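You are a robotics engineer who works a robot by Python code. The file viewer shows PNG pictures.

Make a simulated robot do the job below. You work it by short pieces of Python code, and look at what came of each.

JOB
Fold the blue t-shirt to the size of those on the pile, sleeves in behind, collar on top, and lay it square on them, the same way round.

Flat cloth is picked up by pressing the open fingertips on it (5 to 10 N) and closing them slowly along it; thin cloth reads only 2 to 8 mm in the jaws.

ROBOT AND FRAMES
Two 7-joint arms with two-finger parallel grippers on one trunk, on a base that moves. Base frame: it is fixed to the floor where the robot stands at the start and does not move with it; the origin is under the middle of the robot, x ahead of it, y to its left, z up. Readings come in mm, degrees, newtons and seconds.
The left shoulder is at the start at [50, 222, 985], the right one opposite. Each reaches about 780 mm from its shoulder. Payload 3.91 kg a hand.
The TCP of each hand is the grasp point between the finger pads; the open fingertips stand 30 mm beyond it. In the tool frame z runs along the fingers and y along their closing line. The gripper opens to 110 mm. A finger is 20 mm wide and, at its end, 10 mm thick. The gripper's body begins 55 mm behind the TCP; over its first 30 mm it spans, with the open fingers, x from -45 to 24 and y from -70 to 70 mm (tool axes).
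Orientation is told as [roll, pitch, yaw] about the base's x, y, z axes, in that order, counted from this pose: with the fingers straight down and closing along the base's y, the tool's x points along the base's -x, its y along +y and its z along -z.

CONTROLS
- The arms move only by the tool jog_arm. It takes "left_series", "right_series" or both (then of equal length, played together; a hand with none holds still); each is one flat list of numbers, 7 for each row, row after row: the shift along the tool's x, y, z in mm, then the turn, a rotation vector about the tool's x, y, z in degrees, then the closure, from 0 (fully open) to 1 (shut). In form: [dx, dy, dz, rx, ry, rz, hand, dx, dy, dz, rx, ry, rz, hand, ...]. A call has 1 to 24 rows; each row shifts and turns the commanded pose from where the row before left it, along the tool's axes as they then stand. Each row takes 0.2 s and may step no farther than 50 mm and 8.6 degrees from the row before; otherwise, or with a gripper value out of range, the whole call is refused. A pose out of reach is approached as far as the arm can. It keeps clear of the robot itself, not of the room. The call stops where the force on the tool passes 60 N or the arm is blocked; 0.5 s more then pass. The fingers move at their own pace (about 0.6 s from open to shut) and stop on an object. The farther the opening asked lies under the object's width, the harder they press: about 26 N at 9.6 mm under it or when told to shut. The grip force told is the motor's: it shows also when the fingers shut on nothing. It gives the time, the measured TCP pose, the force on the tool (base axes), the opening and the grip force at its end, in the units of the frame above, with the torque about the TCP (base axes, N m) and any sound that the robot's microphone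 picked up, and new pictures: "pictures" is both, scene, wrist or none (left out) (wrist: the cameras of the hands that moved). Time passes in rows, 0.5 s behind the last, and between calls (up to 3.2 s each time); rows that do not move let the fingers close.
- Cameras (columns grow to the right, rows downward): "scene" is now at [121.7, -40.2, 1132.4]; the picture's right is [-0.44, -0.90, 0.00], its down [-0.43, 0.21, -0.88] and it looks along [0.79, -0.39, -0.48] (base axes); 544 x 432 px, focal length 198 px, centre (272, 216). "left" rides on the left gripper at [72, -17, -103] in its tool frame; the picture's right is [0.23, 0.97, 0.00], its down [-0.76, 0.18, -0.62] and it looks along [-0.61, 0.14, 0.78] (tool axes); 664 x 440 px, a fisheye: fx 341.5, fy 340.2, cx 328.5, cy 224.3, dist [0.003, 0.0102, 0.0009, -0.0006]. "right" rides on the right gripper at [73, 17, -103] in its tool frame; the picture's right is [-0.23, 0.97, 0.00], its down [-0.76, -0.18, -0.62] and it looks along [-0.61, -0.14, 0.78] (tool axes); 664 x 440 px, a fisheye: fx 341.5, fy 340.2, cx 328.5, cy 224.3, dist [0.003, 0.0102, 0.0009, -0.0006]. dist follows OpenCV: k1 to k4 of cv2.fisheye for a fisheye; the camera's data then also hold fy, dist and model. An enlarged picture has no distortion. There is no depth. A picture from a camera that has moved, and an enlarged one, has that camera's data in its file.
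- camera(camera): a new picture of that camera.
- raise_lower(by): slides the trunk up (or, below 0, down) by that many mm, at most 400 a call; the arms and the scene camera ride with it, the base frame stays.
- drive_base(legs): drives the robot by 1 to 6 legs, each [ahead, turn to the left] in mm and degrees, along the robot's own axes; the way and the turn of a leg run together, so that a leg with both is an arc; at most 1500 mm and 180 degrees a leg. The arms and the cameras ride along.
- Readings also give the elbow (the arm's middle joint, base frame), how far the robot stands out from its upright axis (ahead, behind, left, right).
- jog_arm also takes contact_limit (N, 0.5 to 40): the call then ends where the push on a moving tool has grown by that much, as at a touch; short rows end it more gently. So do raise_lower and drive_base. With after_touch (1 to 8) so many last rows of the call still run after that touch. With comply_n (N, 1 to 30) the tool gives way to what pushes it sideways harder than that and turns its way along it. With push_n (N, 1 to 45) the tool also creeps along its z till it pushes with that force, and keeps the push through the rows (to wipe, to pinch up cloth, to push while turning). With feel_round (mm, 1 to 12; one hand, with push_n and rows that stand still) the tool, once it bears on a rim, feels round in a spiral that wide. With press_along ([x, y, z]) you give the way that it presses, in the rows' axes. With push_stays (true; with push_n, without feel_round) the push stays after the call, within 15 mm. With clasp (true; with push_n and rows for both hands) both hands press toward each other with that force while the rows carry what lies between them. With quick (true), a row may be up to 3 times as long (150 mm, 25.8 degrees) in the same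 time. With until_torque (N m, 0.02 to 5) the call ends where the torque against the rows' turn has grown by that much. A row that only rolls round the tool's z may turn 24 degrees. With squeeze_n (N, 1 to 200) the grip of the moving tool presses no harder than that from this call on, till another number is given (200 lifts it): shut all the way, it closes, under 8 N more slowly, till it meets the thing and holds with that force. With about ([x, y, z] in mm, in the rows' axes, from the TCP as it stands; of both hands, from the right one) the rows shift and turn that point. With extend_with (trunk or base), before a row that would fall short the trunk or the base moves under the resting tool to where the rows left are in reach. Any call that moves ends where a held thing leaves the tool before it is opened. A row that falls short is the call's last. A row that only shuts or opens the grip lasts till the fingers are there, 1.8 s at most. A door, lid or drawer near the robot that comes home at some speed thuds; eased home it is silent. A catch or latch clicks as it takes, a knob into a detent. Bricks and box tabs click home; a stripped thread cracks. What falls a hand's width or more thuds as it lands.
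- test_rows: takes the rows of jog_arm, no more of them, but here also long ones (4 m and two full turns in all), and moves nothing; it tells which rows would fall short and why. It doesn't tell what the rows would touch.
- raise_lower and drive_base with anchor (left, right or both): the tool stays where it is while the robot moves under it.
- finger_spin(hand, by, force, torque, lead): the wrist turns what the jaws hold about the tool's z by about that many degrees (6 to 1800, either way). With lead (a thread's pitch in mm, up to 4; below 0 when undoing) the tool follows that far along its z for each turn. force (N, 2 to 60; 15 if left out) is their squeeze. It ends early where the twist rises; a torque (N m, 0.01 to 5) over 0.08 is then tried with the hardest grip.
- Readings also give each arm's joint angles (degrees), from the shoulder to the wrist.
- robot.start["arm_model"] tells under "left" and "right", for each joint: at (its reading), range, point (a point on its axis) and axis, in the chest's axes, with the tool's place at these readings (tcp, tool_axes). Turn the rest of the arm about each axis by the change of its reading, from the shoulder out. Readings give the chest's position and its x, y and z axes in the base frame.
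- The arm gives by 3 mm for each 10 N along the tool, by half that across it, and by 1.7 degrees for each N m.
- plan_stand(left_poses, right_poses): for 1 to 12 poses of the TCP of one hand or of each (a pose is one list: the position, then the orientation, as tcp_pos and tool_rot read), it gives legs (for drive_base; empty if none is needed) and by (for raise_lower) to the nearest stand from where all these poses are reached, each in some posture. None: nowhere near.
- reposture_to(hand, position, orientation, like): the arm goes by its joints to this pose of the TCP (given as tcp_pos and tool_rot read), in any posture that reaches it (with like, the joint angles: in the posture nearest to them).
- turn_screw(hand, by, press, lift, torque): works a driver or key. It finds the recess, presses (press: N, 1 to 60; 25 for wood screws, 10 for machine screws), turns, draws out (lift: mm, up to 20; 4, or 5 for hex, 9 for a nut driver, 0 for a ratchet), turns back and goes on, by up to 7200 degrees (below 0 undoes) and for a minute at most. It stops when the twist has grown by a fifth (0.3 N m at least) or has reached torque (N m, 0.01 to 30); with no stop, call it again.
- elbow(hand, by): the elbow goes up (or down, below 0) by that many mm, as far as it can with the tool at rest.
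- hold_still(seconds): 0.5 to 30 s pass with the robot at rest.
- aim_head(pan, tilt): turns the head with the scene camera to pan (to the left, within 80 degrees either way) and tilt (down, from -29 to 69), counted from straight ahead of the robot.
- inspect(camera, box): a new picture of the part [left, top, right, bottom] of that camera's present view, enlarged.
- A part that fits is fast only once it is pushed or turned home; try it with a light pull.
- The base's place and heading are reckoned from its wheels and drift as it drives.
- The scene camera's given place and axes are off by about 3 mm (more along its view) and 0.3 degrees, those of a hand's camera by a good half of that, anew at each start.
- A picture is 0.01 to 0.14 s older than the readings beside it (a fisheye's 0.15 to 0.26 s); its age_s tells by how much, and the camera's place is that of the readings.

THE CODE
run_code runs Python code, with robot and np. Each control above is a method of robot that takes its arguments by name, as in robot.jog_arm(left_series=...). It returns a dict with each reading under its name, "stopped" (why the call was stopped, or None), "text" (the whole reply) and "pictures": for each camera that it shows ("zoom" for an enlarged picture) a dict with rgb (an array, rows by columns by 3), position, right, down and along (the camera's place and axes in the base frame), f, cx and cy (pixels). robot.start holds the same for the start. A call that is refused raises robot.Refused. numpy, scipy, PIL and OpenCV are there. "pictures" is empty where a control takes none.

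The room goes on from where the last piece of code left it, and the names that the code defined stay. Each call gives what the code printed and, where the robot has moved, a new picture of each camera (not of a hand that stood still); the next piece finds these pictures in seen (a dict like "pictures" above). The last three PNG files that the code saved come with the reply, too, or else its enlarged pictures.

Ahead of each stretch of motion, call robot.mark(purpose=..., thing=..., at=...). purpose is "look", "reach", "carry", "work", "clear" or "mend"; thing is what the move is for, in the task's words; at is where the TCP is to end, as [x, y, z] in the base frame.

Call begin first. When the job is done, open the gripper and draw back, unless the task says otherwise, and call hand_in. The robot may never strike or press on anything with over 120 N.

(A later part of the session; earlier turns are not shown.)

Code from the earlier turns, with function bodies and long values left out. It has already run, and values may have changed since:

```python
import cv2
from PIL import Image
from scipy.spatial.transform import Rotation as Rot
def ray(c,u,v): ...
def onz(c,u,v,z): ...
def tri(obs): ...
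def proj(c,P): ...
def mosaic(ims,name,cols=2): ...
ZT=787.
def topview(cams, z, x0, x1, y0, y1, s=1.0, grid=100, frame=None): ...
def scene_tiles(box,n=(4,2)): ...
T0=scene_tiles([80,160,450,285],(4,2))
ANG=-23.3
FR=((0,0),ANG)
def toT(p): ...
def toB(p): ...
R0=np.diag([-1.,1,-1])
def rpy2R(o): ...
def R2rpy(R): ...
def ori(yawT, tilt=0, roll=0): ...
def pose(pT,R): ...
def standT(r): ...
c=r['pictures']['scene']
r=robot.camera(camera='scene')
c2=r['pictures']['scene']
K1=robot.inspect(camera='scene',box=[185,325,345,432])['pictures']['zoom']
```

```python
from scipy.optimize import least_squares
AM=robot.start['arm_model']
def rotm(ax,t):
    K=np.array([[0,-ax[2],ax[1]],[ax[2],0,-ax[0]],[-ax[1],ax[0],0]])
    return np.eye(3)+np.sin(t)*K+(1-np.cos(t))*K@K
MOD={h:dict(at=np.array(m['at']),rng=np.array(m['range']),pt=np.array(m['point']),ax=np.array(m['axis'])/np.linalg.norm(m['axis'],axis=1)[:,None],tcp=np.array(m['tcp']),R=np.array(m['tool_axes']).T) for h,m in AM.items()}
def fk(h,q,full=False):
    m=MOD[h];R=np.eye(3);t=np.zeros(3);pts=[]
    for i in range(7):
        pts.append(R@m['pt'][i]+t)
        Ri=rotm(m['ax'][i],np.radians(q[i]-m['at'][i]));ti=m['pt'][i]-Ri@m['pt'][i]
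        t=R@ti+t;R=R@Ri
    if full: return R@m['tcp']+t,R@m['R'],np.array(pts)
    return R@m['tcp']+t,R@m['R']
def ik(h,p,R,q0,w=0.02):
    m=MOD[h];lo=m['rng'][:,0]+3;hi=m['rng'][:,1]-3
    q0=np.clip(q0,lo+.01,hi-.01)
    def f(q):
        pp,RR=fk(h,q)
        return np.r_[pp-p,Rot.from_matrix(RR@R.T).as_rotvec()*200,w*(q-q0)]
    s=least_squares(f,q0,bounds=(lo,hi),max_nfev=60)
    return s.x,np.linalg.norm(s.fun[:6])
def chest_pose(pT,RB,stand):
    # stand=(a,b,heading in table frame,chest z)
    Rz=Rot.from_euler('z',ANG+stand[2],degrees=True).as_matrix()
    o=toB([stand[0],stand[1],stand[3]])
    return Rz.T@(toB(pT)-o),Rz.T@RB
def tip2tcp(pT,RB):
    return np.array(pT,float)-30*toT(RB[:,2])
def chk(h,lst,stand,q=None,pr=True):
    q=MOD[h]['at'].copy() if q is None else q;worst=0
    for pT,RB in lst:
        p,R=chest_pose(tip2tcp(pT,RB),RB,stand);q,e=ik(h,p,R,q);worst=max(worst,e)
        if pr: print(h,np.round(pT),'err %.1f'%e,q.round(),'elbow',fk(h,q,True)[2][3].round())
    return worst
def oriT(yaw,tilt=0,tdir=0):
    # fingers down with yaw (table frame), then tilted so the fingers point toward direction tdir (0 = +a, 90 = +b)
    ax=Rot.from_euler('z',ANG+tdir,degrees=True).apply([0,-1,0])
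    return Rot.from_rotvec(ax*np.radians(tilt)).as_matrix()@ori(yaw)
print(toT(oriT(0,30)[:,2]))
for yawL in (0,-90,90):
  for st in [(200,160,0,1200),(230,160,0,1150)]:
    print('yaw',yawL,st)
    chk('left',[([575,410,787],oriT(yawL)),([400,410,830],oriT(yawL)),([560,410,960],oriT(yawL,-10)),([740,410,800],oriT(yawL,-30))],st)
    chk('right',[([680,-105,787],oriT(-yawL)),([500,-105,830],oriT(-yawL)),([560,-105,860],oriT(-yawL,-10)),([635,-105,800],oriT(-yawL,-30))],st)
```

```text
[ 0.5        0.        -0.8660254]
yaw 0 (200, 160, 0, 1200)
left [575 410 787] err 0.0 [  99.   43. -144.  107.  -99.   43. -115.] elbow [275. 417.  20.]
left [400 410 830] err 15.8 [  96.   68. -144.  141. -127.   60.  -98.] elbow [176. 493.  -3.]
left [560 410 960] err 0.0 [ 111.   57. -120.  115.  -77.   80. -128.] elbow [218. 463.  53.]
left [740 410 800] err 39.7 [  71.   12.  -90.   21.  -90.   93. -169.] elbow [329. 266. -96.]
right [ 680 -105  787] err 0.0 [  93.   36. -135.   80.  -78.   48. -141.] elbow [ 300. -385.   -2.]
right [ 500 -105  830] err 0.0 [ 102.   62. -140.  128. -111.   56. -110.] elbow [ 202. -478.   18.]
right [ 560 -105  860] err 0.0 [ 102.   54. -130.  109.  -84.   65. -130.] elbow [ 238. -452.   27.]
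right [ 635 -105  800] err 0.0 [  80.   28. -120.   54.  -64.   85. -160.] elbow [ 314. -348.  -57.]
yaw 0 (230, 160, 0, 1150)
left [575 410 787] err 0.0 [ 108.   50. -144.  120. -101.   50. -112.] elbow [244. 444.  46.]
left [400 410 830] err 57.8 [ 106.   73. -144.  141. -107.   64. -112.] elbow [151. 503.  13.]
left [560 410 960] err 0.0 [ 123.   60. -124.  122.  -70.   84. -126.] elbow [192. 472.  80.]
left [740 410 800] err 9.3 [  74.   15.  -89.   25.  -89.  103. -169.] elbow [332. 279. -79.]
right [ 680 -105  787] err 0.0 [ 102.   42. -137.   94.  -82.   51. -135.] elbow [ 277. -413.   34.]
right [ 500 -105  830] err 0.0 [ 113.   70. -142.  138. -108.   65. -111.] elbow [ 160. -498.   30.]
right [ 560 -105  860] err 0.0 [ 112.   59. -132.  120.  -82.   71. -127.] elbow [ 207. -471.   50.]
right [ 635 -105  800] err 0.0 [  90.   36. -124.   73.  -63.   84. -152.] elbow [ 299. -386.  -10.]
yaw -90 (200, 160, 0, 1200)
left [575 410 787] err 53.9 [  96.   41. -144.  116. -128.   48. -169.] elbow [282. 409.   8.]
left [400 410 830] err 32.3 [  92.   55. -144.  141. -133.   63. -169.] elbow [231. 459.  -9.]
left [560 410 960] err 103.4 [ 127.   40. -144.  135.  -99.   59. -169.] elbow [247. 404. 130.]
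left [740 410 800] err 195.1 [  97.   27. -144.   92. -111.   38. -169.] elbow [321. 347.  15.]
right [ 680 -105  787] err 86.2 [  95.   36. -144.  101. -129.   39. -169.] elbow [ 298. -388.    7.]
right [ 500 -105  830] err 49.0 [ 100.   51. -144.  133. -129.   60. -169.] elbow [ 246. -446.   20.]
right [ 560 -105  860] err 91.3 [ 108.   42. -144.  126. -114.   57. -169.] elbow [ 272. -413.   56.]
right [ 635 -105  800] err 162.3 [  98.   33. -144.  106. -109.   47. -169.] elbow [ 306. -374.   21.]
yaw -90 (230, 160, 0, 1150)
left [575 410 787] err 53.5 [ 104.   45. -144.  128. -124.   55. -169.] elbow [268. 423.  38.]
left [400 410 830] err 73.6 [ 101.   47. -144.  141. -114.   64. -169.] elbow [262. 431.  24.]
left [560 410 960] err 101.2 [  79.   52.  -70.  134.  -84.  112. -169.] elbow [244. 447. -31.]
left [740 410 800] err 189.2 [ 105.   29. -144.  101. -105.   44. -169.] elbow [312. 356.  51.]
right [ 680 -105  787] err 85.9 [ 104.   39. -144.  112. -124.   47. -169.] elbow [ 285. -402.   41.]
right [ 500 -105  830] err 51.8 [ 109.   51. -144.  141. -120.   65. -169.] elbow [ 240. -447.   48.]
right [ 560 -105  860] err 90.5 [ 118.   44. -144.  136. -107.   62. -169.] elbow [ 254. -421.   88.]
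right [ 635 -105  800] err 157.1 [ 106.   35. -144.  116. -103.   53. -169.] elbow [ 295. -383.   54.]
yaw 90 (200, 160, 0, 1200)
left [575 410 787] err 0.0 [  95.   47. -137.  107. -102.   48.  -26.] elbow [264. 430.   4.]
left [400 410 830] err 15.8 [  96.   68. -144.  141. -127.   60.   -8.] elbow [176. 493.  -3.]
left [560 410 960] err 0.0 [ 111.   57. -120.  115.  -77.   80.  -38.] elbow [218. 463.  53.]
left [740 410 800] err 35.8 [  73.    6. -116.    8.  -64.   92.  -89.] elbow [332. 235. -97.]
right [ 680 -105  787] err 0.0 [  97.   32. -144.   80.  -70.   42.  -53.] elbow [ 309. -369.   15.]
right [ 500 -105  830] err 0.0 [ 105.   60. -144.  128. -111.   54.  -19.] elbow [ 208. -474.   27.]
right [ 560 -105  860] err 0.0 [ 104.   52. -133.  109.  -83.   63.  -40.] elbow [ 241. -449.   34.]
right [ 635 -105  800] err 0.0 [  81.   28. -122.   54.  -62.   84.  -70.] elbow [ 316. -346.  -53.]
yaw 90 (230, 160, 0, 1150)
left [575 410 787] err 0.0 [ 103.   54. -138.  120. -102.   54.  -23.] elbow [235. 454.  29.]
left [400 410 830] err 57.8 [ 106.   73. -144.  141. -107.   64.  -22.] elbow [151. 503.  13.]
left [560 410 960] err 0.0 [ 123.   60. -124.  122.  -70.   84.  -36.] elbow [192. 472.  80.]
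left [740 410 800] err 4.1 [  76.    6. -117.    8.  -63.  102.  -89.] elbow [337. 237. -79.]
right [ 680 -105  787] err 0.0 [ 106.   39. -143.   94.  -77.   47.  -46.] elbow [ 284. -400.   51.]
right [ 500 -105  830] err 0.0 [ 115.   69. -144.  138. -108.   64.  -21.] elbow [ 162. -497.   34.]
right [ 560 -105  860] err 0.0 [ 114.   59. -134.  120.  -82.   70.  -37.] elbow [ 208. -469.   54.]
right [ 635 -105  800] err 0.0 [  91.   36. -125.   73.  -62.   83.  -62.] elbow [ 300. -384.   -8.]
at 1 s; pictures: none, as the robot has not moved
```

```python
from scipy.optimize import fsolve
def integ(p,legs):
    x,y,h=p
    for d,t in legs:
        if abs(t)<1e-6: x+=d*np.cos(np.radians(h));y+=d*np.sin(np.radians(h))
        else:
            rr=d/np.radians(t);x+=rr*(np.sin(np.radians(h+t))-np.sin(np.radians(h)));y+=-rr*(np.cos(np.radians(h+t))-np.cos(np.radians(h)));h+=t
    return np.array([x,y,h])
p0=[*toT([0.5,3.3]),-ANG]
for t1 in (10,15,20,25):
    s=fsolve(lambda d:integ(p0,[[d[0],t1],[d[1],ANG-t1]])[:2]-[230,140],[150,120]);print(t1,s)
def brief(r):
    for h in ('left','right'):
        print(h,'T',toT(r[h+'_tcp_pos']).round(1),'rot',r[h+'_tool_rot'],'F',r[h+'_contact_force'],'w',r[h+'_grip_width'],'gf',r[h+'_finger_force'],'q',np.round(r[h+'_joint angles']))
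    b=r['robot x, y, heading'];print('base',toT(b[:2]).round(1),round(b[2]-ANG,1),'chest z',r['chest position'][2],'clock',r['clock'],'stopped',r['stopped'])
    known=('clock','left_','right_','trunk','robot x','stands','chest','head pan')
    for l in r['text'].split('\n'):
        if not l.startswith(known): print('  >>',l)
```

```text
10 [321.77206947 -55.16090012]
15 [265.57641175   3.64278626]
20 [208.82794282  63.02071204]
25 [151.52370155 122.98013204]
at 1 s; pictures: none, as the robot has not moved
```

```python
t1=30
s=fsolve(lambda d:integ(p0,[[d[0],t1],[d[1],ANG-t1]])[:2]-[232,175],[150,120]);print(s)
legs=[[float(s[0]),t1],[float(s[1]),ANG-t1]]
print(integ(p0,legs))
if min(s)>0:
    robot.mark(purpose='reach',thing='the blue t-shirt',at=[float(v) for v in toB([578,-33,1033])])
    r=robot.drive_base(legs=legs);brief(r)
    r=robot.raise_lower(by=185,anchor='both');brief(r)
```

```text
[245.86164133  48.84211548]
[232. 175.   0.]
left T [ 565.1  236.5 1129.4] rot [-0.1, -0.1, -22.2] F [-1.2, -1.8, -0.3] w 109.9 gf 0.1 q [ 154.   17. -112.   82.  -31.  102. -121.]
right T [ 579.7  -31.2 1032.6] rot [0.0, -0.1, -22.3] F [-0.7, -0.8, 1.3] w 109.9 gf 0.1 q [ 151.   47. -118.  107.  -48.   98. -127.]
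base [228.3 172.6] 1.0 chest z 984.8 clock 5.6 stopped None
left T [ 565.3  236.5 1128.4] rot [-0.1, -0.1, -22.2] F [0.9, -1.5, 0.2] w 109.9 gf 0.1 q [ 145.   21. -120.  112.  -43.   71. -112.]
right T [ 579.8  -31.4 1031.4] rot [0.0, 0.0, -22.3] F [-1.8, -0.4, -1.6] w 109.9 gf 0.1 q [ 135.   51. -130.  126.  -70.   73. -118.]
base [228.3 172.6] 1.0 chest z 1168.6 clock 8.9 stopped None
at 9 s; pictures: scene, right, left
```

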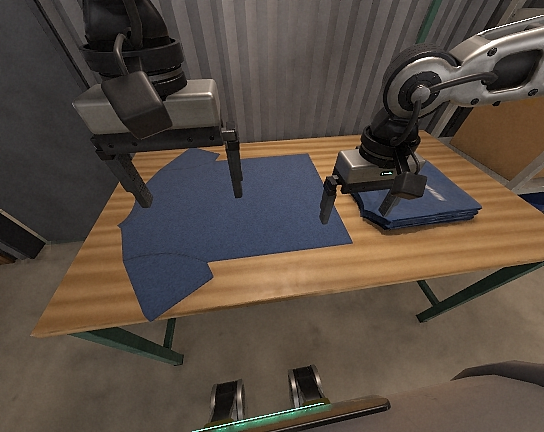

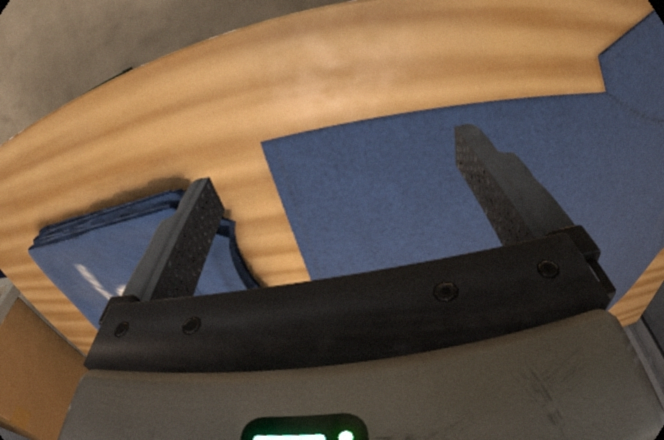

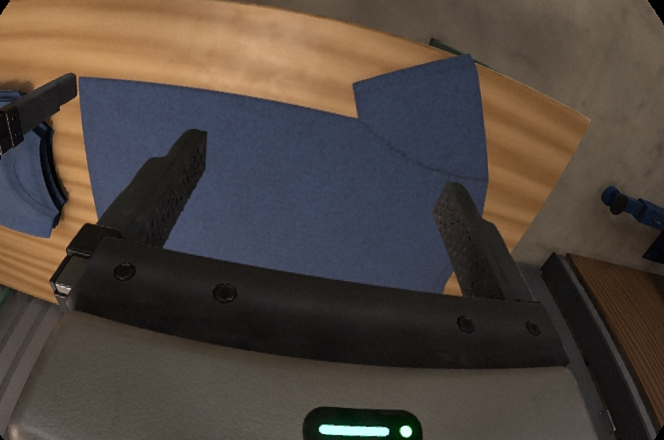

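```python
T1=scene_tiles([100,130,500,340],(4,3))
Image.fromarray(topview(T1,ZT,450,1350,-700,750,0.95,frame=FR)).save('a.png')
L1=seen['left'];R1=seen['right']
mosaic([topview([L1],ZT,450,1100,-400,750,0.8,frame=FR),topview([R1],ZT,450,1100,-400,750,0.8,frame=FR)],'b.png',1)
```

```text
at 9 s; pictures: a.png, b.png
```

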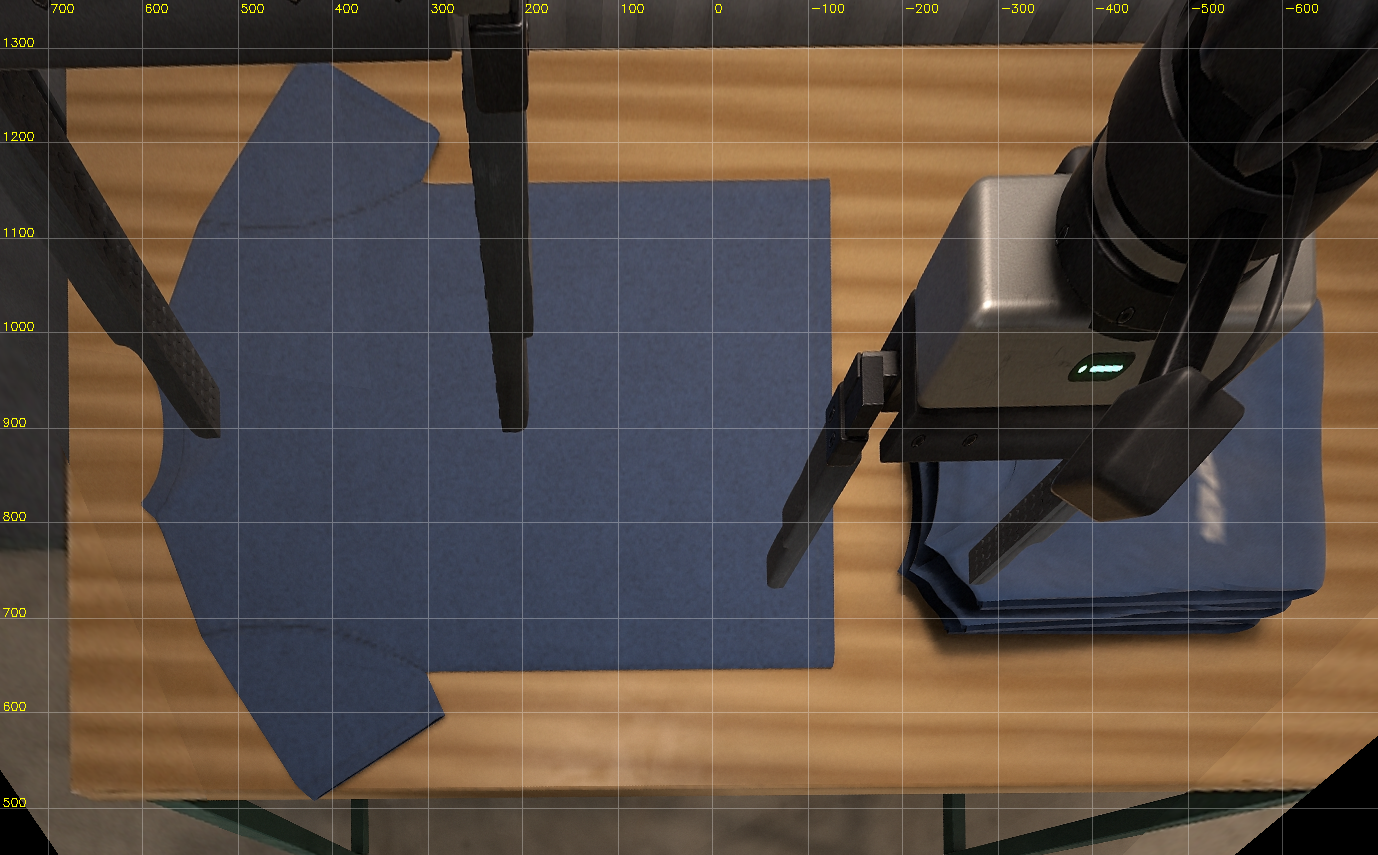

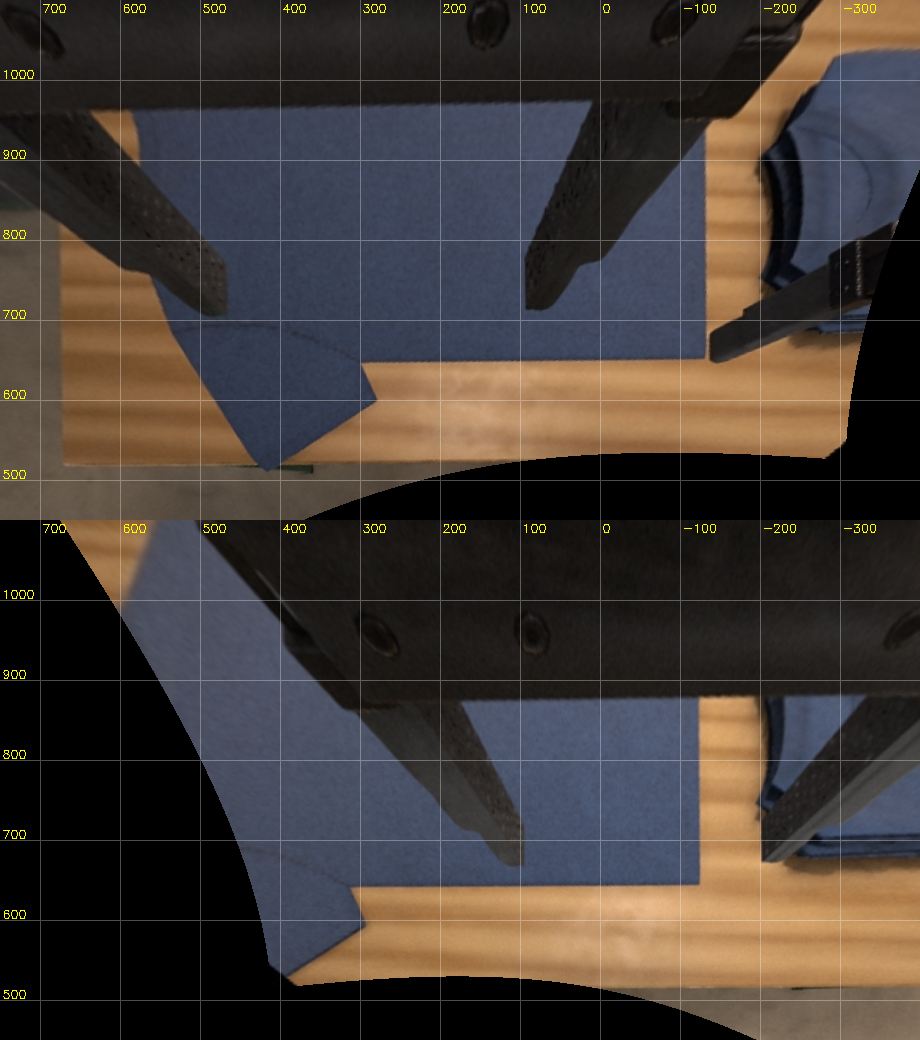

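```python
from scipy.interpolate import PchipInterpolator, CubicSpline
from scipy.spatial.transform import RotationSpline, Slerp
ST={'r':r}
def cur(h):
    r=ST['r'];R=rpy2R(r[h+'_tool_rot']);p=np.array(r[h+'_tcp_pos'],float)
    return toT(p+30*R[:,2]),R
CL={'left':0.,'right':0.}
def w2c(w): return float(np.clip(1-w/110,0,1))
def ease(n,k=0.3):
    t=(np.arange(n)+.5)/n;v=np.minimum(1,np.minimum(t,1-t)/k*0.75+0.25);return np.cumsum(v)/v.sum()
def sample(h,wps,u,knots=None):
    # wps: list of (fingertip in table frame, R, closure); start is the present pose
    p0,Rs=cur(h);P=np.array([p0]+[w[0] for w in wps],float);Rl=[Rs]+[w[1] for w in wps];C=[CL[h]]+[w[2] for w in wps]
    if knots is None:
        d=np.linalg.norm(np.diff(P,axis=0),axis=1)+1e-3;knots=np.r_[0,np.cumsum(d)]/d.sum()
    knots=np.array(knots,float);u=np.clip(u,0,knots[-1])
    pp=PchipInterpolator(knots,P)(u);RR=Slerp(knots,Rot.from_matrix(np.array(Rl)))(u).as_matrix();cc=np.interp(u,knots,C)
    return list(zip(pp,RR,cc))
def mkrows(h,poses):
    p,R=cur(h);p=toB(p)-30*R[:,2];rows=[]
    for pT,Rn,c in poses:
        pn=toB(pT)-30*Rn[:,2]
        rows.append([*(R.T@(pn-p)),*Rot.from_matrix(R.T@Rn).as_rotvec(degrees=True),float(np.clip(c,0,1))]);p,R=pn,Rn
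    return np.array(rows)
def plan(L=None,R=None,n=None,kl=None,kr=None,vmax=42,wmax=8.2,k=0.3):
    for m in ([n] if n else range(2,70)):
        u=ease(m,k);out={}
        if L: out['left']=mkrows('left',sample('left',L,u,kl))
        if R: out['right']=mkrows('right',sample('right',R,u,kr))
        v=max(np.linalg.norm(o[:,:3],axis=1).max() for o in out.values());w=max(np.linalg.norm(o[:,3:6],axis=1).max() for o in out.values())
        if v<=vmax and w<=wmax: break
    print('rows',m,'v %.1f w %.1f'%(v,w));return out
def args(pl,a=0,b=24): return {h+'_series':[float(x) for x in o[a:b].ravel()] for h,o in pl.items()}
def test(pl):
    print(robot.test_rows(**args(pl))['text'])
def run(pl,**kw):
    n=len(next(iter(pl.values())))
    for a in range(0,n,24):
        r=robot.jog_arm(**args(pl,a,a+24),**kw);ST['r']=r
        for h,o in pl.items(): CL[h]=float(o[a:a+24][-1,6])
        if r['stopped']: break
    brief(r)
    for h in pl: print(h,'tip',cur(h)[0].round(1))
    return r
GL=np.array([563,412,ZT]);GR=np.array([672,-110,ZT]);up=lambda z:np.array([0,0,z])
pl=plan(L=[(GL+up(90)+[0,-15,0],oriT(80),w2c(55)),(GL+up(14),oriT(90),w2c(50))],R=[(GR+up(80)+[-8,5,0],oriT(-80),w2c(45)),(GR+up(14),oriT(-90),w2c(42))],kl=[0,.75,1],kr=[0,.75,1])
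test(pl)
```

```text
rows 17 v 29.3 w 8.2
every row is in reach
at 9 s; pictures: scene
```

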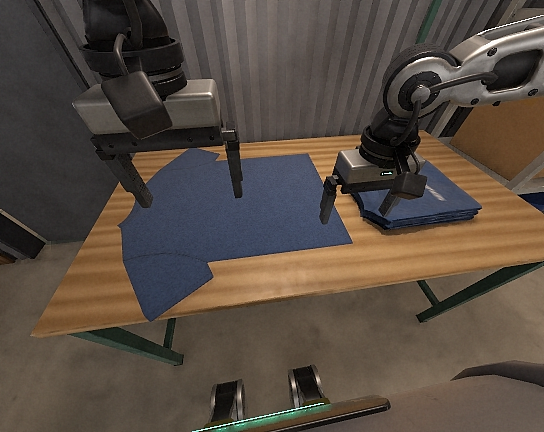

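```python
def mark(purpose,thing,pT): robot.mark(purpose=purpose,thing=thing,at=[float(v) for v in toB(pT)])
mark('reach','the blue t-shirt: near sleeve and hem corner',GL+up(30))
r=run(pl)
```

```text
left T [563.  412.2 832.6] rot [0.0, 0.0, 66.8] F [-0.5, -0.9, 2.0] w 49.1 gf 0.2 q [  93.   56. -125.  121. -107.   61.  -22.]
right T [ 672.2 -109.8  833.4] rot [0.3, 0.0, -113.2] F [-1.3, -0.8, 3.1] w 41.6 gf 0.0 q [  93.   52. -123.   97.  -92.   59.  -45.]
base [228.3 172.6] 1.0 chest z 1170.2 clock 12.8 stopped None
  >> left joints allow a turn about the tool's z of: [150.0, -200.0]
  >> right joints allow a turn about the tool's z of: [210.0, -120.0]
left tip [563.  412.2 802.6]
right tip [ 672.4 -109.8  803.4]
at 13 s; pictures: scene, right, left
```

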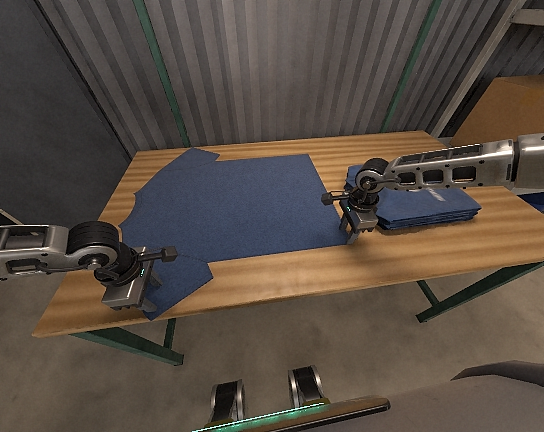

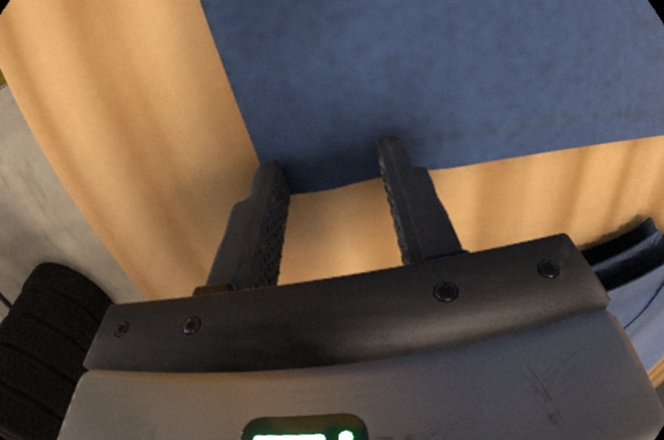

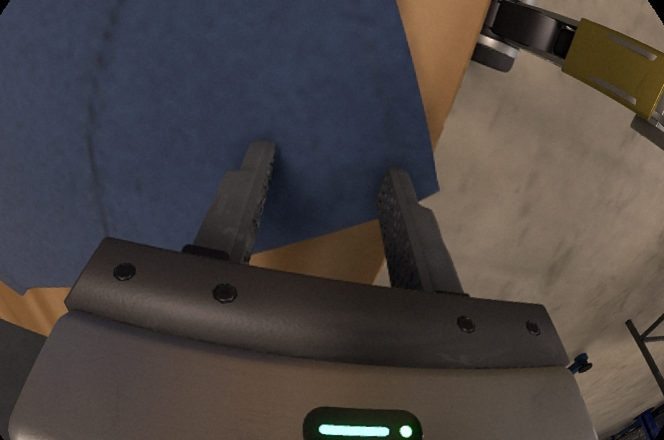

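```python
def fingers_on(im,h,x1,y1,s,z=None):
    p,R=cur(h);w=ST['r'][h+'_grip_width'];im=im.copy()
    for sg in (-1,1):
        pts=[toT(toB(p)+R@np.array([x,sg*(w/2+y),0])) for x,y in [(-10,0),(10,0),(10,10),(-10,10)]]
        cv2.polylines(im,[np.array([[(y1-q[1])*s,(x1-q[0])*s] for q in pts]).round().astype(np.int32)],True,(255,0,0),1)
    return im
def handview(h,z=ZT+2,rad=90,s=3.2,cam=None,ctr=None):
    p=cur(h)[0] if ctr is None else ctr
    im=topview([cam or seen[h]],z,p[0]-rad,p[0]+rad,p[1]-rad,p[1]+rad,s,grid=20,frame=FR)
    return fingers_on(im,h,p[0]+rad,p[1]+rad,s)
mosaic([handview('left'),handview('right')],'a.png')
T2=scene_tiles([100,130,500,340],(4,3))
Image.fromarray(topview(T2,837,600,1100,-700,-100,1.6,grid=50,frame=FR)).save('b.png')
```

```text
at 13 s; pictures: a.png, b.png
```

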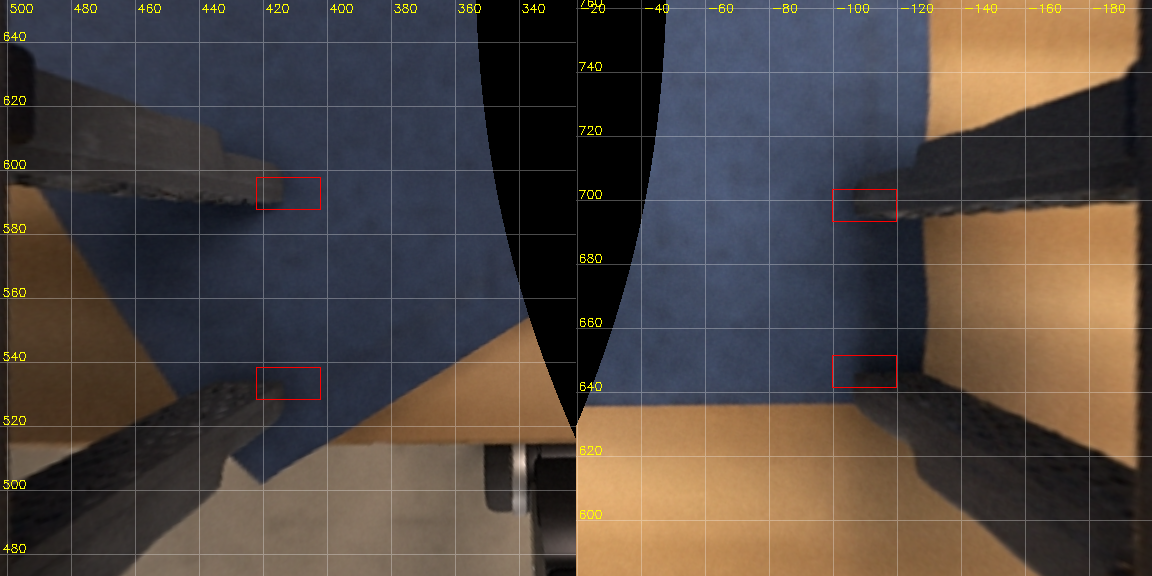

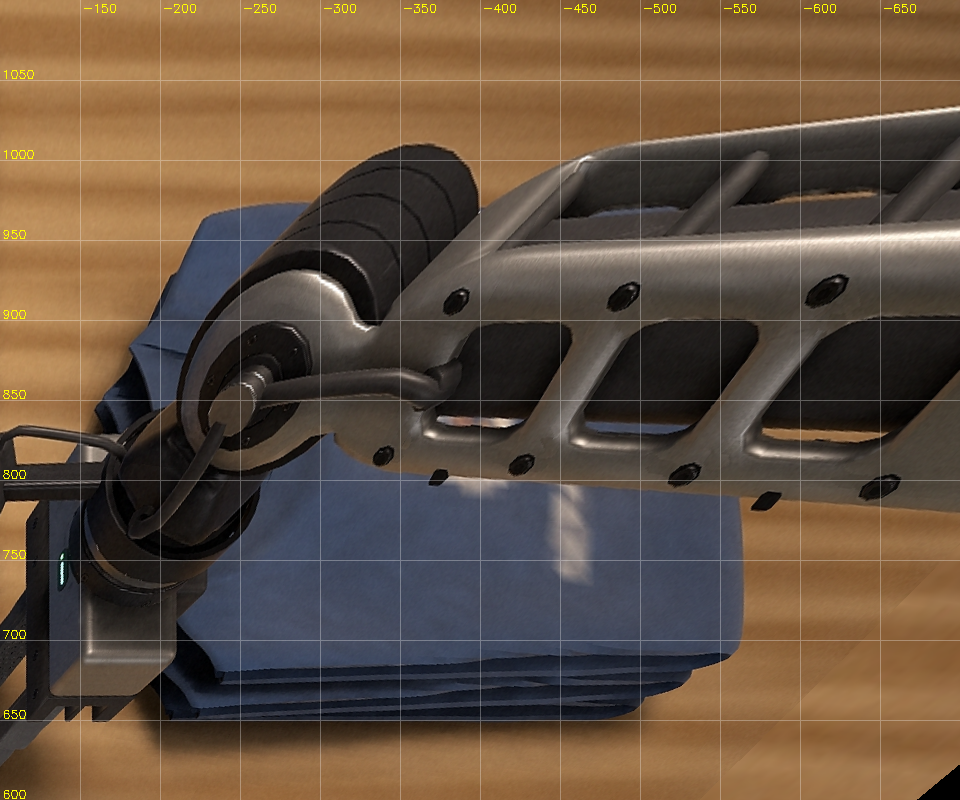

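```python
def still(h,n,c=None): 
    return np.array([[0,0,0,0,0,0,CL[h] if c is None else c]]*n,float)
pl=plan(L=[(cur('left')[0]+[0,2,-5],oriT(90),CL['left'])],R=[(cur('right')[0]+[-7,0,-5],oriT(-90),CL['right'])],n=2)
pl={h:np.vstack([o,still(h,6)]) for h,o in pl.items()}
r=run(pl,push_n=7)
```

```text
rows 2 v 4.2 w 0.2
left T [563.2 413.1 832.1] rot [-0.1, 0.2, 66.8] F [-2.3, -1.6, 7.2] w 49.1 gf 0.0 q [  92.   57. -125.  121. -107.   61.  -22.]
right T [ 666.7 -109.   833.2] rot [0.4, 0.3, -113.6] F [1.1, -3.6, 6.4] w 41.9 gf 0.3 q [  93.   53. -123.   98.  -93.   59.  -43.]
base [228.3 172.6] 1.0 chest z 1170.1 clock 14.6 stopped None
  >> left joints allow a turn about the tool's z of: [150.0, -200.0]
  >> right joints allow a turn about the tool's z of: [210.0, -120.0]
left tip [563.3 413.  802.1]
right tip [ 666.9 -108.8  803.2]
at 15 s; pictures: scene, right
```

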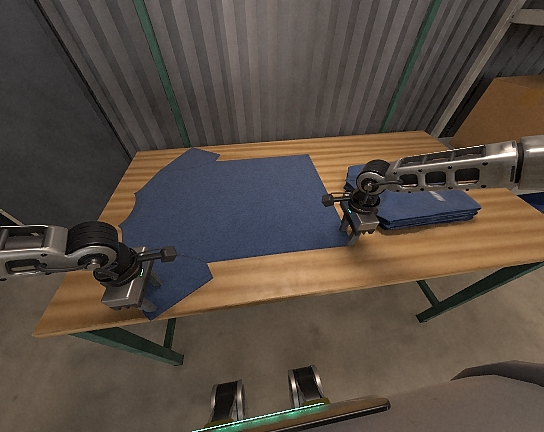

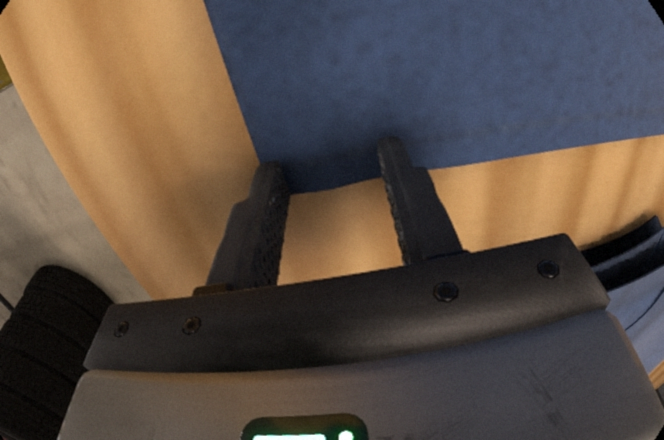

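```python
ZT=801.
Image.fromarray(topview(T1,ZT+1,450,1350,-700,750,0.95,frame=FR)).save('a.png')
Image.fromarray(topview(T0,ZT+1,450,1350,-700,750,0.95,frame=FR)).save('b.png')
cl=robot.camera(camera='left')['pictures']['left'];cr=robot.camera(camera='right')['pictures']['right']
mosaic([handview('left',z=802,cam=cl),handview('right',z=802,cam=cr)],'c.png')
```

```text
at 15 s; pictures: a.png, b.png, c.png
```

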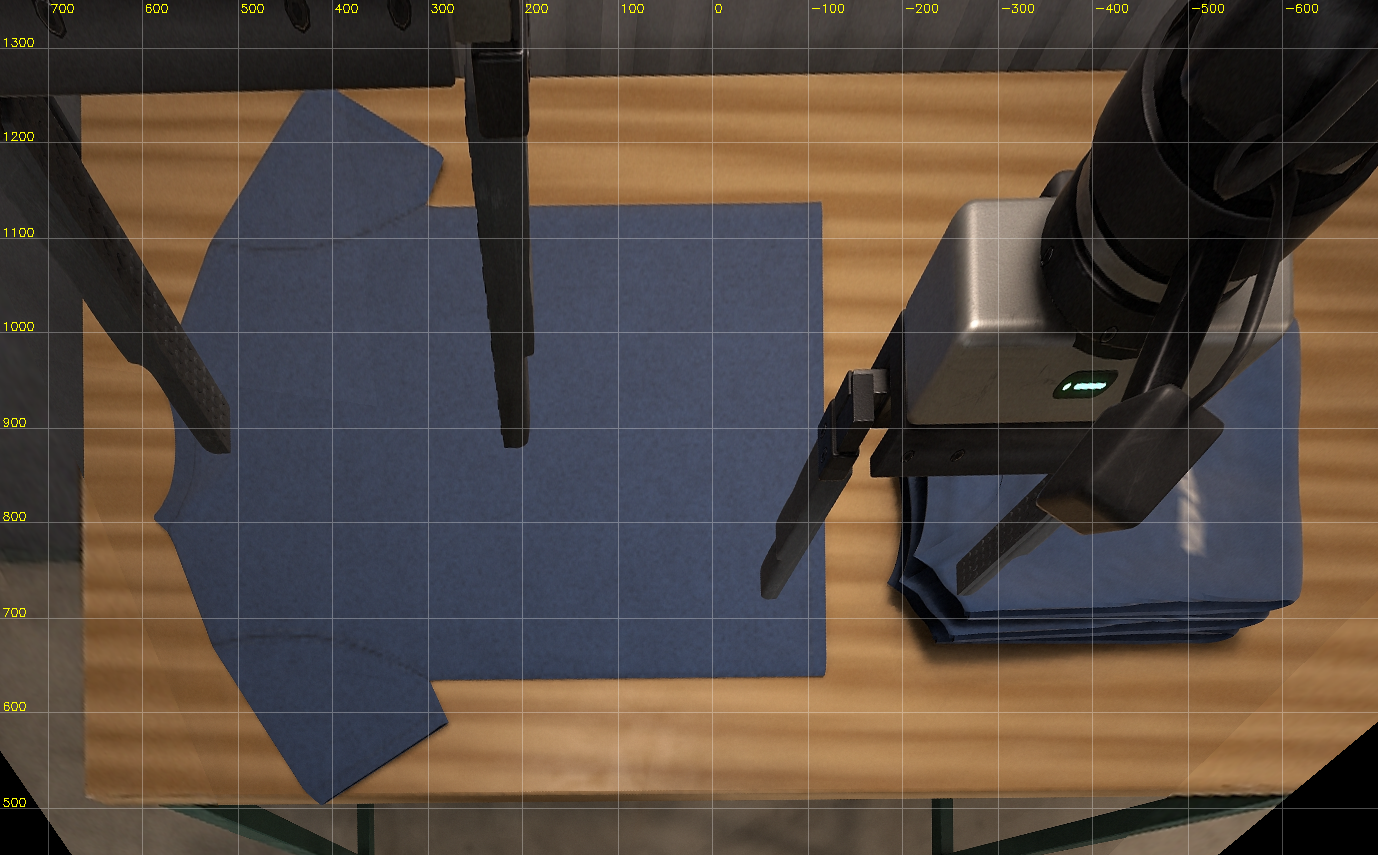

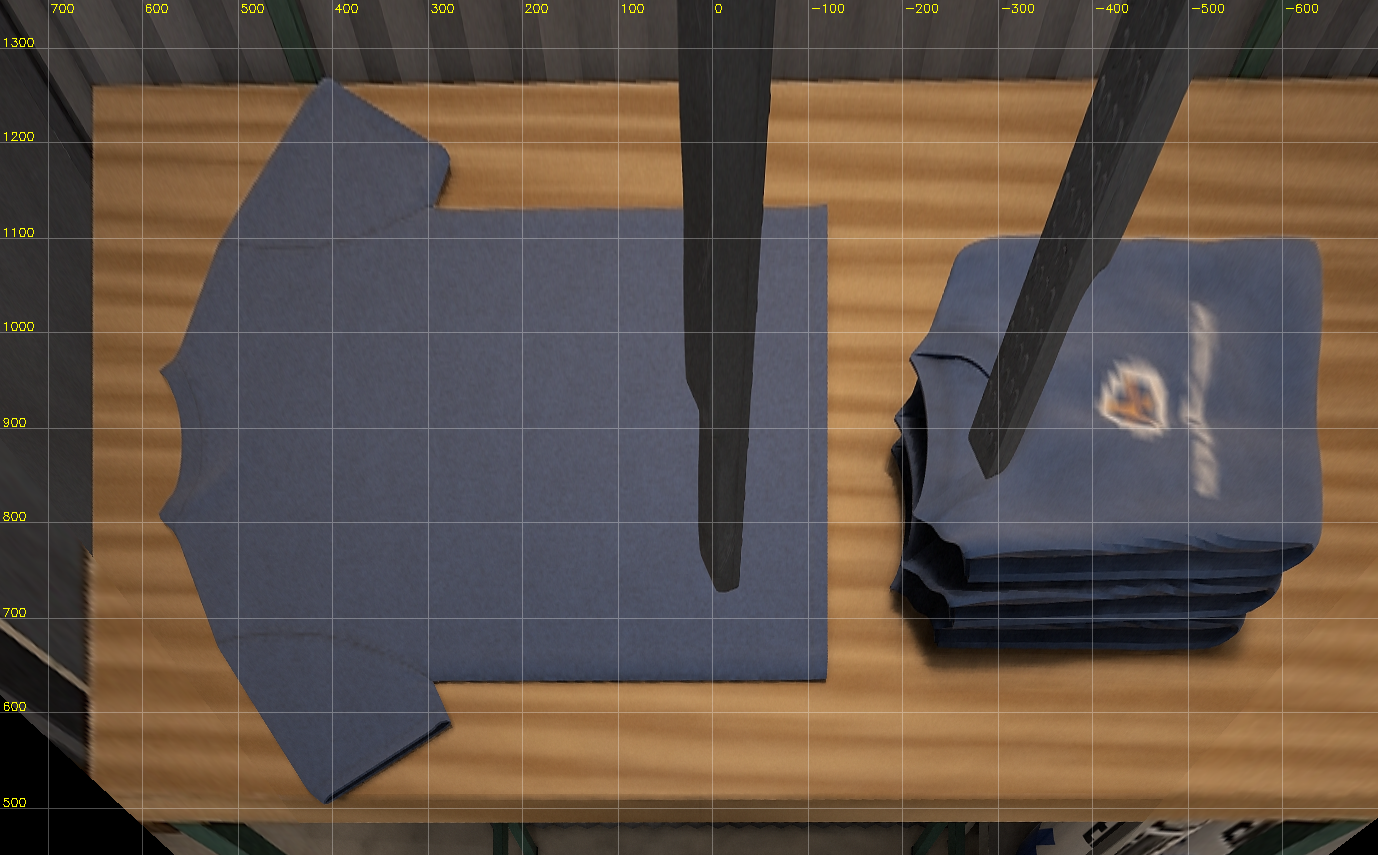

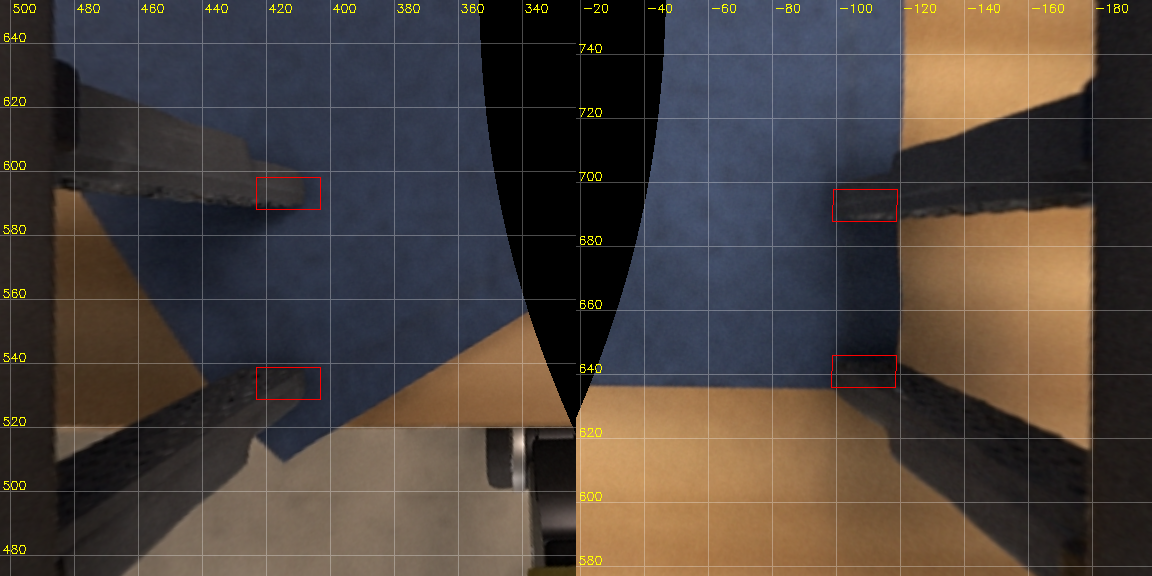

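```python
def closing(h,n,extra=2):
    o=still(h,n+extra);o[:n,6]=np.linspace(CL[h],1,n+1)[1:];o[n:,6]=1;return o
mark('work','the blue t-shirt: pinch near sleeve and hem corner',cur('left')[0]+up(30))
r=run({h:closing(h,9) for h in ('left','right')},push_n=7)
```

```text
left T [563.1 413.8 832.2] rot [-0.5, 0.2, 66.7] F [0.0, 0.3, 7.8] w 3.2 gf 26.0 q [  92.   57. -125.  121. -108.   61.  -22.]
right T [ 666.2 -109.   833.3] rot [0.2, 0.2, -113.3] F [-0.4, 0.7, 5.9] w 4.3 gf 26.0 q [  93.   53. -123.   98.  -93.   59.  -44.]
base [228.3 172.6] 1.0 chest z 1170.1 clock 18.9 stopped None
  >> left joints allow a turn about the tool's z of: [150.0, -200.0]
  >> right joints allow a turn about the tool's z of: [210.0, -120.0]
left tip [563.3 413.7 802.2]
right tip [ 666.3 -108.9  803.3]
at 19 s; pictures: scene, right, left
```

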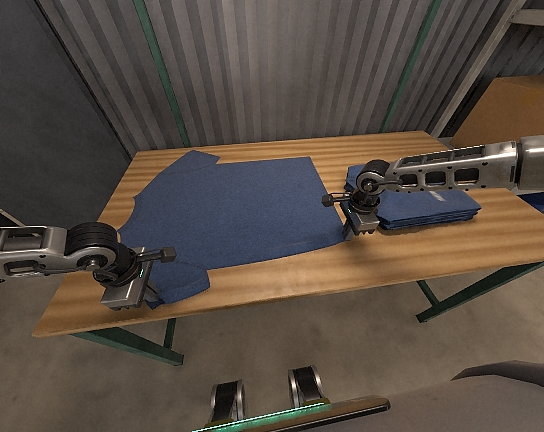

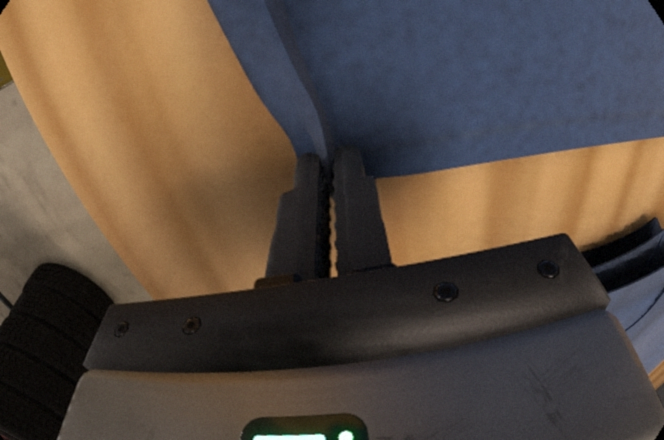

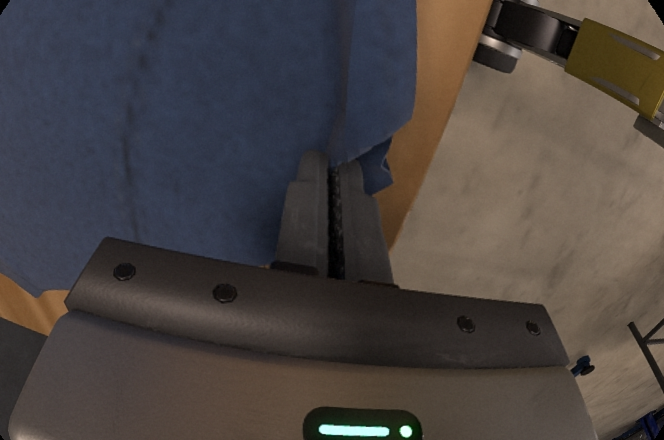

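```python
pL=cur('left')[0];pR=cur('right')[0]
pl=plan(L=[(pL+[-20,0,18],oriT(90),1),(pL+[-162,0,30],oriT(90,-10),1)],R=[(pR+[-20,0,16],oriT(-90),1),(pR+[-162,0,24],oriT(-90),1)],n=11,kl=[0,.16,1],kr=[0,.16,1])
t=robot.test_rows(**args(pl))['text'];print(t)
if t.startswith('every'):
    mark('work','the blue t-shirt: draw it nearer',pL+[-162,0,60])
    r=run(pl)
    T3=scene_tiles([60,140,400,420],(4,3))
    Image.fromarray(topview(T3,ZT+1,350,1250,-400,750,1.0,frame=FR)).save('a.png')
```

```text
rows 11 v 21.1 w 1.4
left hand would fall short: row 10, 11 (row 10: joint 4 at its end (1 is at the shoulder); short by 12.0 mm and 1.0 degrees; the last pose is in reach with the trunk moved by 50.0 mm; with extend_with the robot looks for a place from which the rows are in reach)
at 19 s; pictures: scene
```

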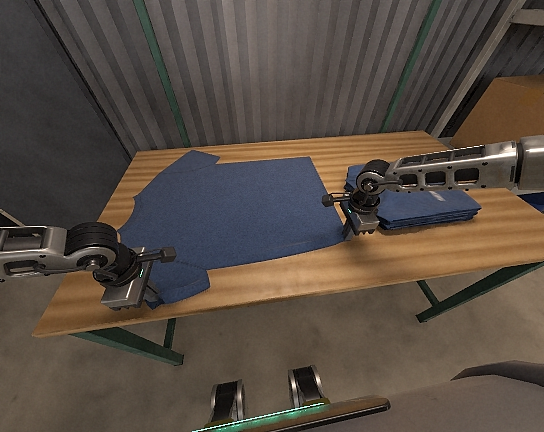

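```python
pl=plan(L=[(pL+[-20,0,18],oriT(90,-2),1),(pL+[-162,0,28],oriT(90,-20),1)],R=[(pR+[-20,0,16],oriT(-90),1),(pR+[-162,0,24],oriT(-90),1)],n=11,kl=[0,.16,1],kr=[0,.16,1])
t=robot.test_rows(**args(pl))['text'];print(t)
if t.startswith('every'):
    mark('work','the blue t-shirt: draw it nearer',pL+[-152,0,56])
    r=run(pl)
    T3=scene_tiles([60,140,400,420],(4,3))
    Image.fromarray(topview(T3,ZT+1,350,1250,-400,750,1.0,frame=FR)).save('a.png')
```

```text
rows 11 v 21.1 w 2.5
every row is in reach
left T [411.8 414.1 857.2] rot [20.6, -0.5, 66.5] F [-0.7, -1.3, 0.1] w 3.2 gf 25.9 q [  87.   68. -123.  139.  -99.   75.  -20.]
right T [ 503.3 -109.7  855.4] rot [-0.5, -0.2, -113.3] F [-1.3, 0.1, 1.5] w 4.3 gf 25.8 q [  92.   78. -124.  135. -113.   68.  -27.]
base [228.3 172.6] 1.0 chest z 1168.3 clock 21.7 stopped None
  >> left joints allow a turn about the tool's z of: [150.0, -190.0]
  >> right joints allow a turn about the tool's z of: [200.0, -150.0]
left tip [401.2 414.4 829.1]
right tip [ 503.1 -109.8  825.4]
at 22 s; pictures: scene, right, left, a.png
```

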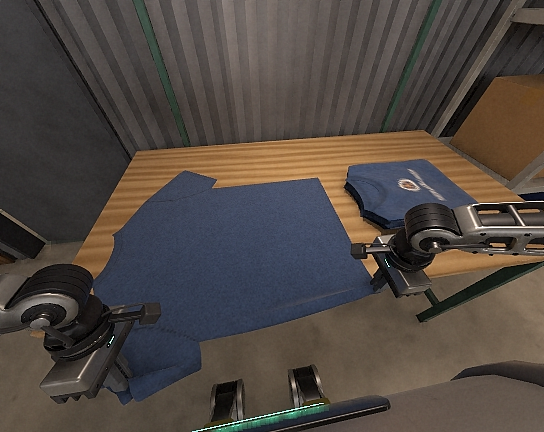

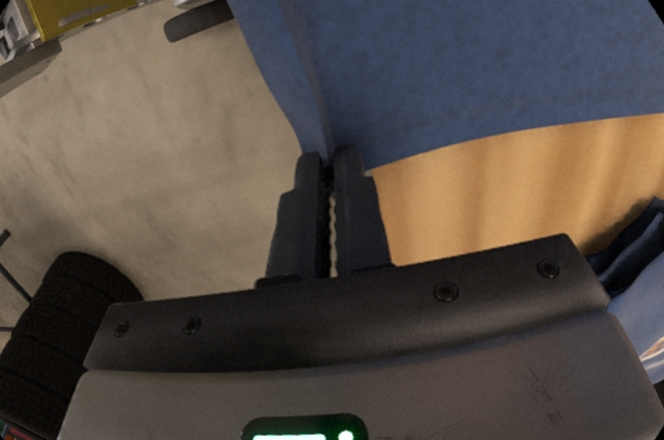

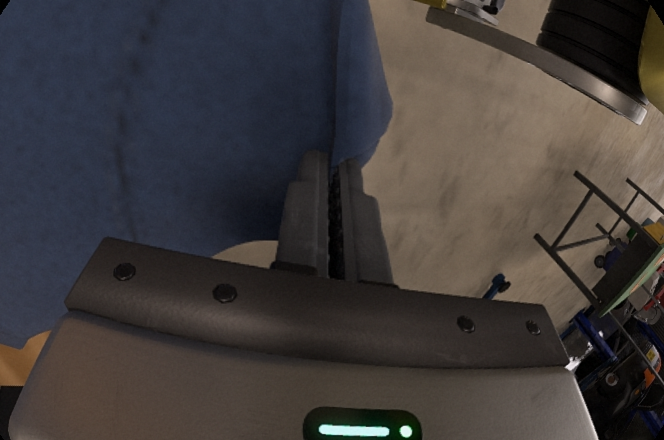

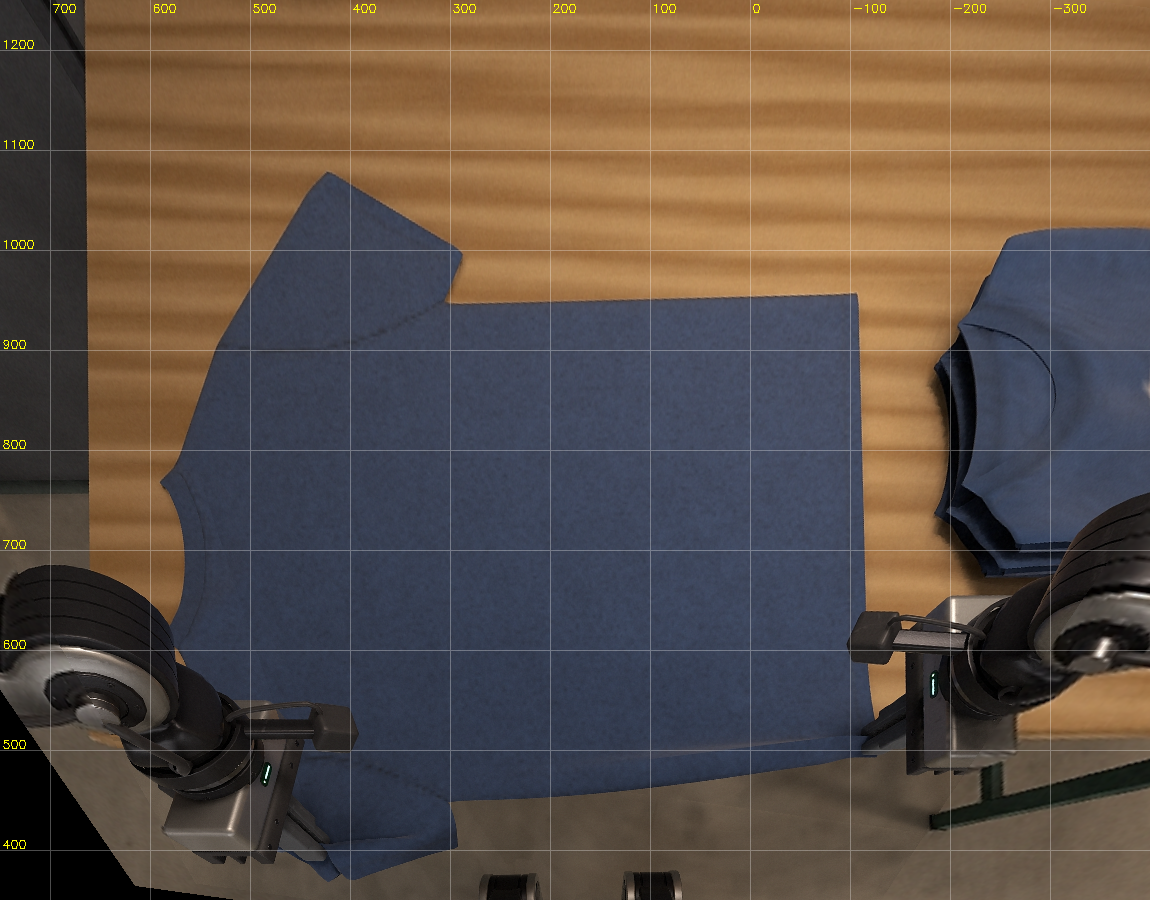

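```python
def arc(h,aEnd,bEnd,H,zEnd,yaw,t0,t1,n=8,tdir=0):
    p=cur(h)[0];w=[]
    for k in range(1,n+1):
        th=np.pi*k/n;f=(1-np.cos(th))/2
        z=p[2]+(zEnd-p[2])*k/n+H*np.sin(th)
        w.append((np.array([p[0]+(aEnd-p[0])*f,p[1]+(bEnd-p[1])*f,z]),oriT(yaw,t0+(t1-t0)*k/n,tdir),1))
    return w
kn=np.linspace(0,1,9)
pl=plan(L=arc('left',701,419,108,ZT+22,90,-20,-30),R=arc('right',623,-107,42,ZT+24,-90,0,-40),n=18,kl=kn,kr=kn)
t=robot.test_rows(**args(pl))['text'];print(t)
if t.startswith('every'):
    mark('work','the blue t-shirt: fold the near side in',[716,419,ZT+48])
    r=run(pl)
    T3=scene_tiles([60,140,400,420],(4,3))
    Image.fromarray(topview(T3,ZT+4,450,1150,-300,700,1.2,frame=FR)).save('a.png')
```

```text
rows 18 v 34.1 w 2.9
every row is in reach
left T [715.1 419.5 849.4] rot [30.0, 0.4, 66.8] F [-1.2, -1.0, 0.2] w 3.0 gf 26.0 q [  81.   23. -109.   45.  -69.   96.  -71.]
right T [ 642.7 -106.9  847. ] rot [-39.9, -0.1, -113.6] F [-2.2, -1.4, 2.2] w 4.3 gf 26.5 q [  82.   37. -115.   65.  -65.   97.  -65.]
base [228.3 172.6] 1.0 chest z 1170.0 clock 26.2 stopped None
  >> left joints allow a turn about the tool's z of: [100.0, -250.0]
  >> right joints allow a turn about the tool's z of: [240.0, -110.0]
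left tip [700.1 419.3 823.4]
right tip [ 623.5 -106.8  824. ]
at 27 s; pictures: scene, right, left, a.png
```

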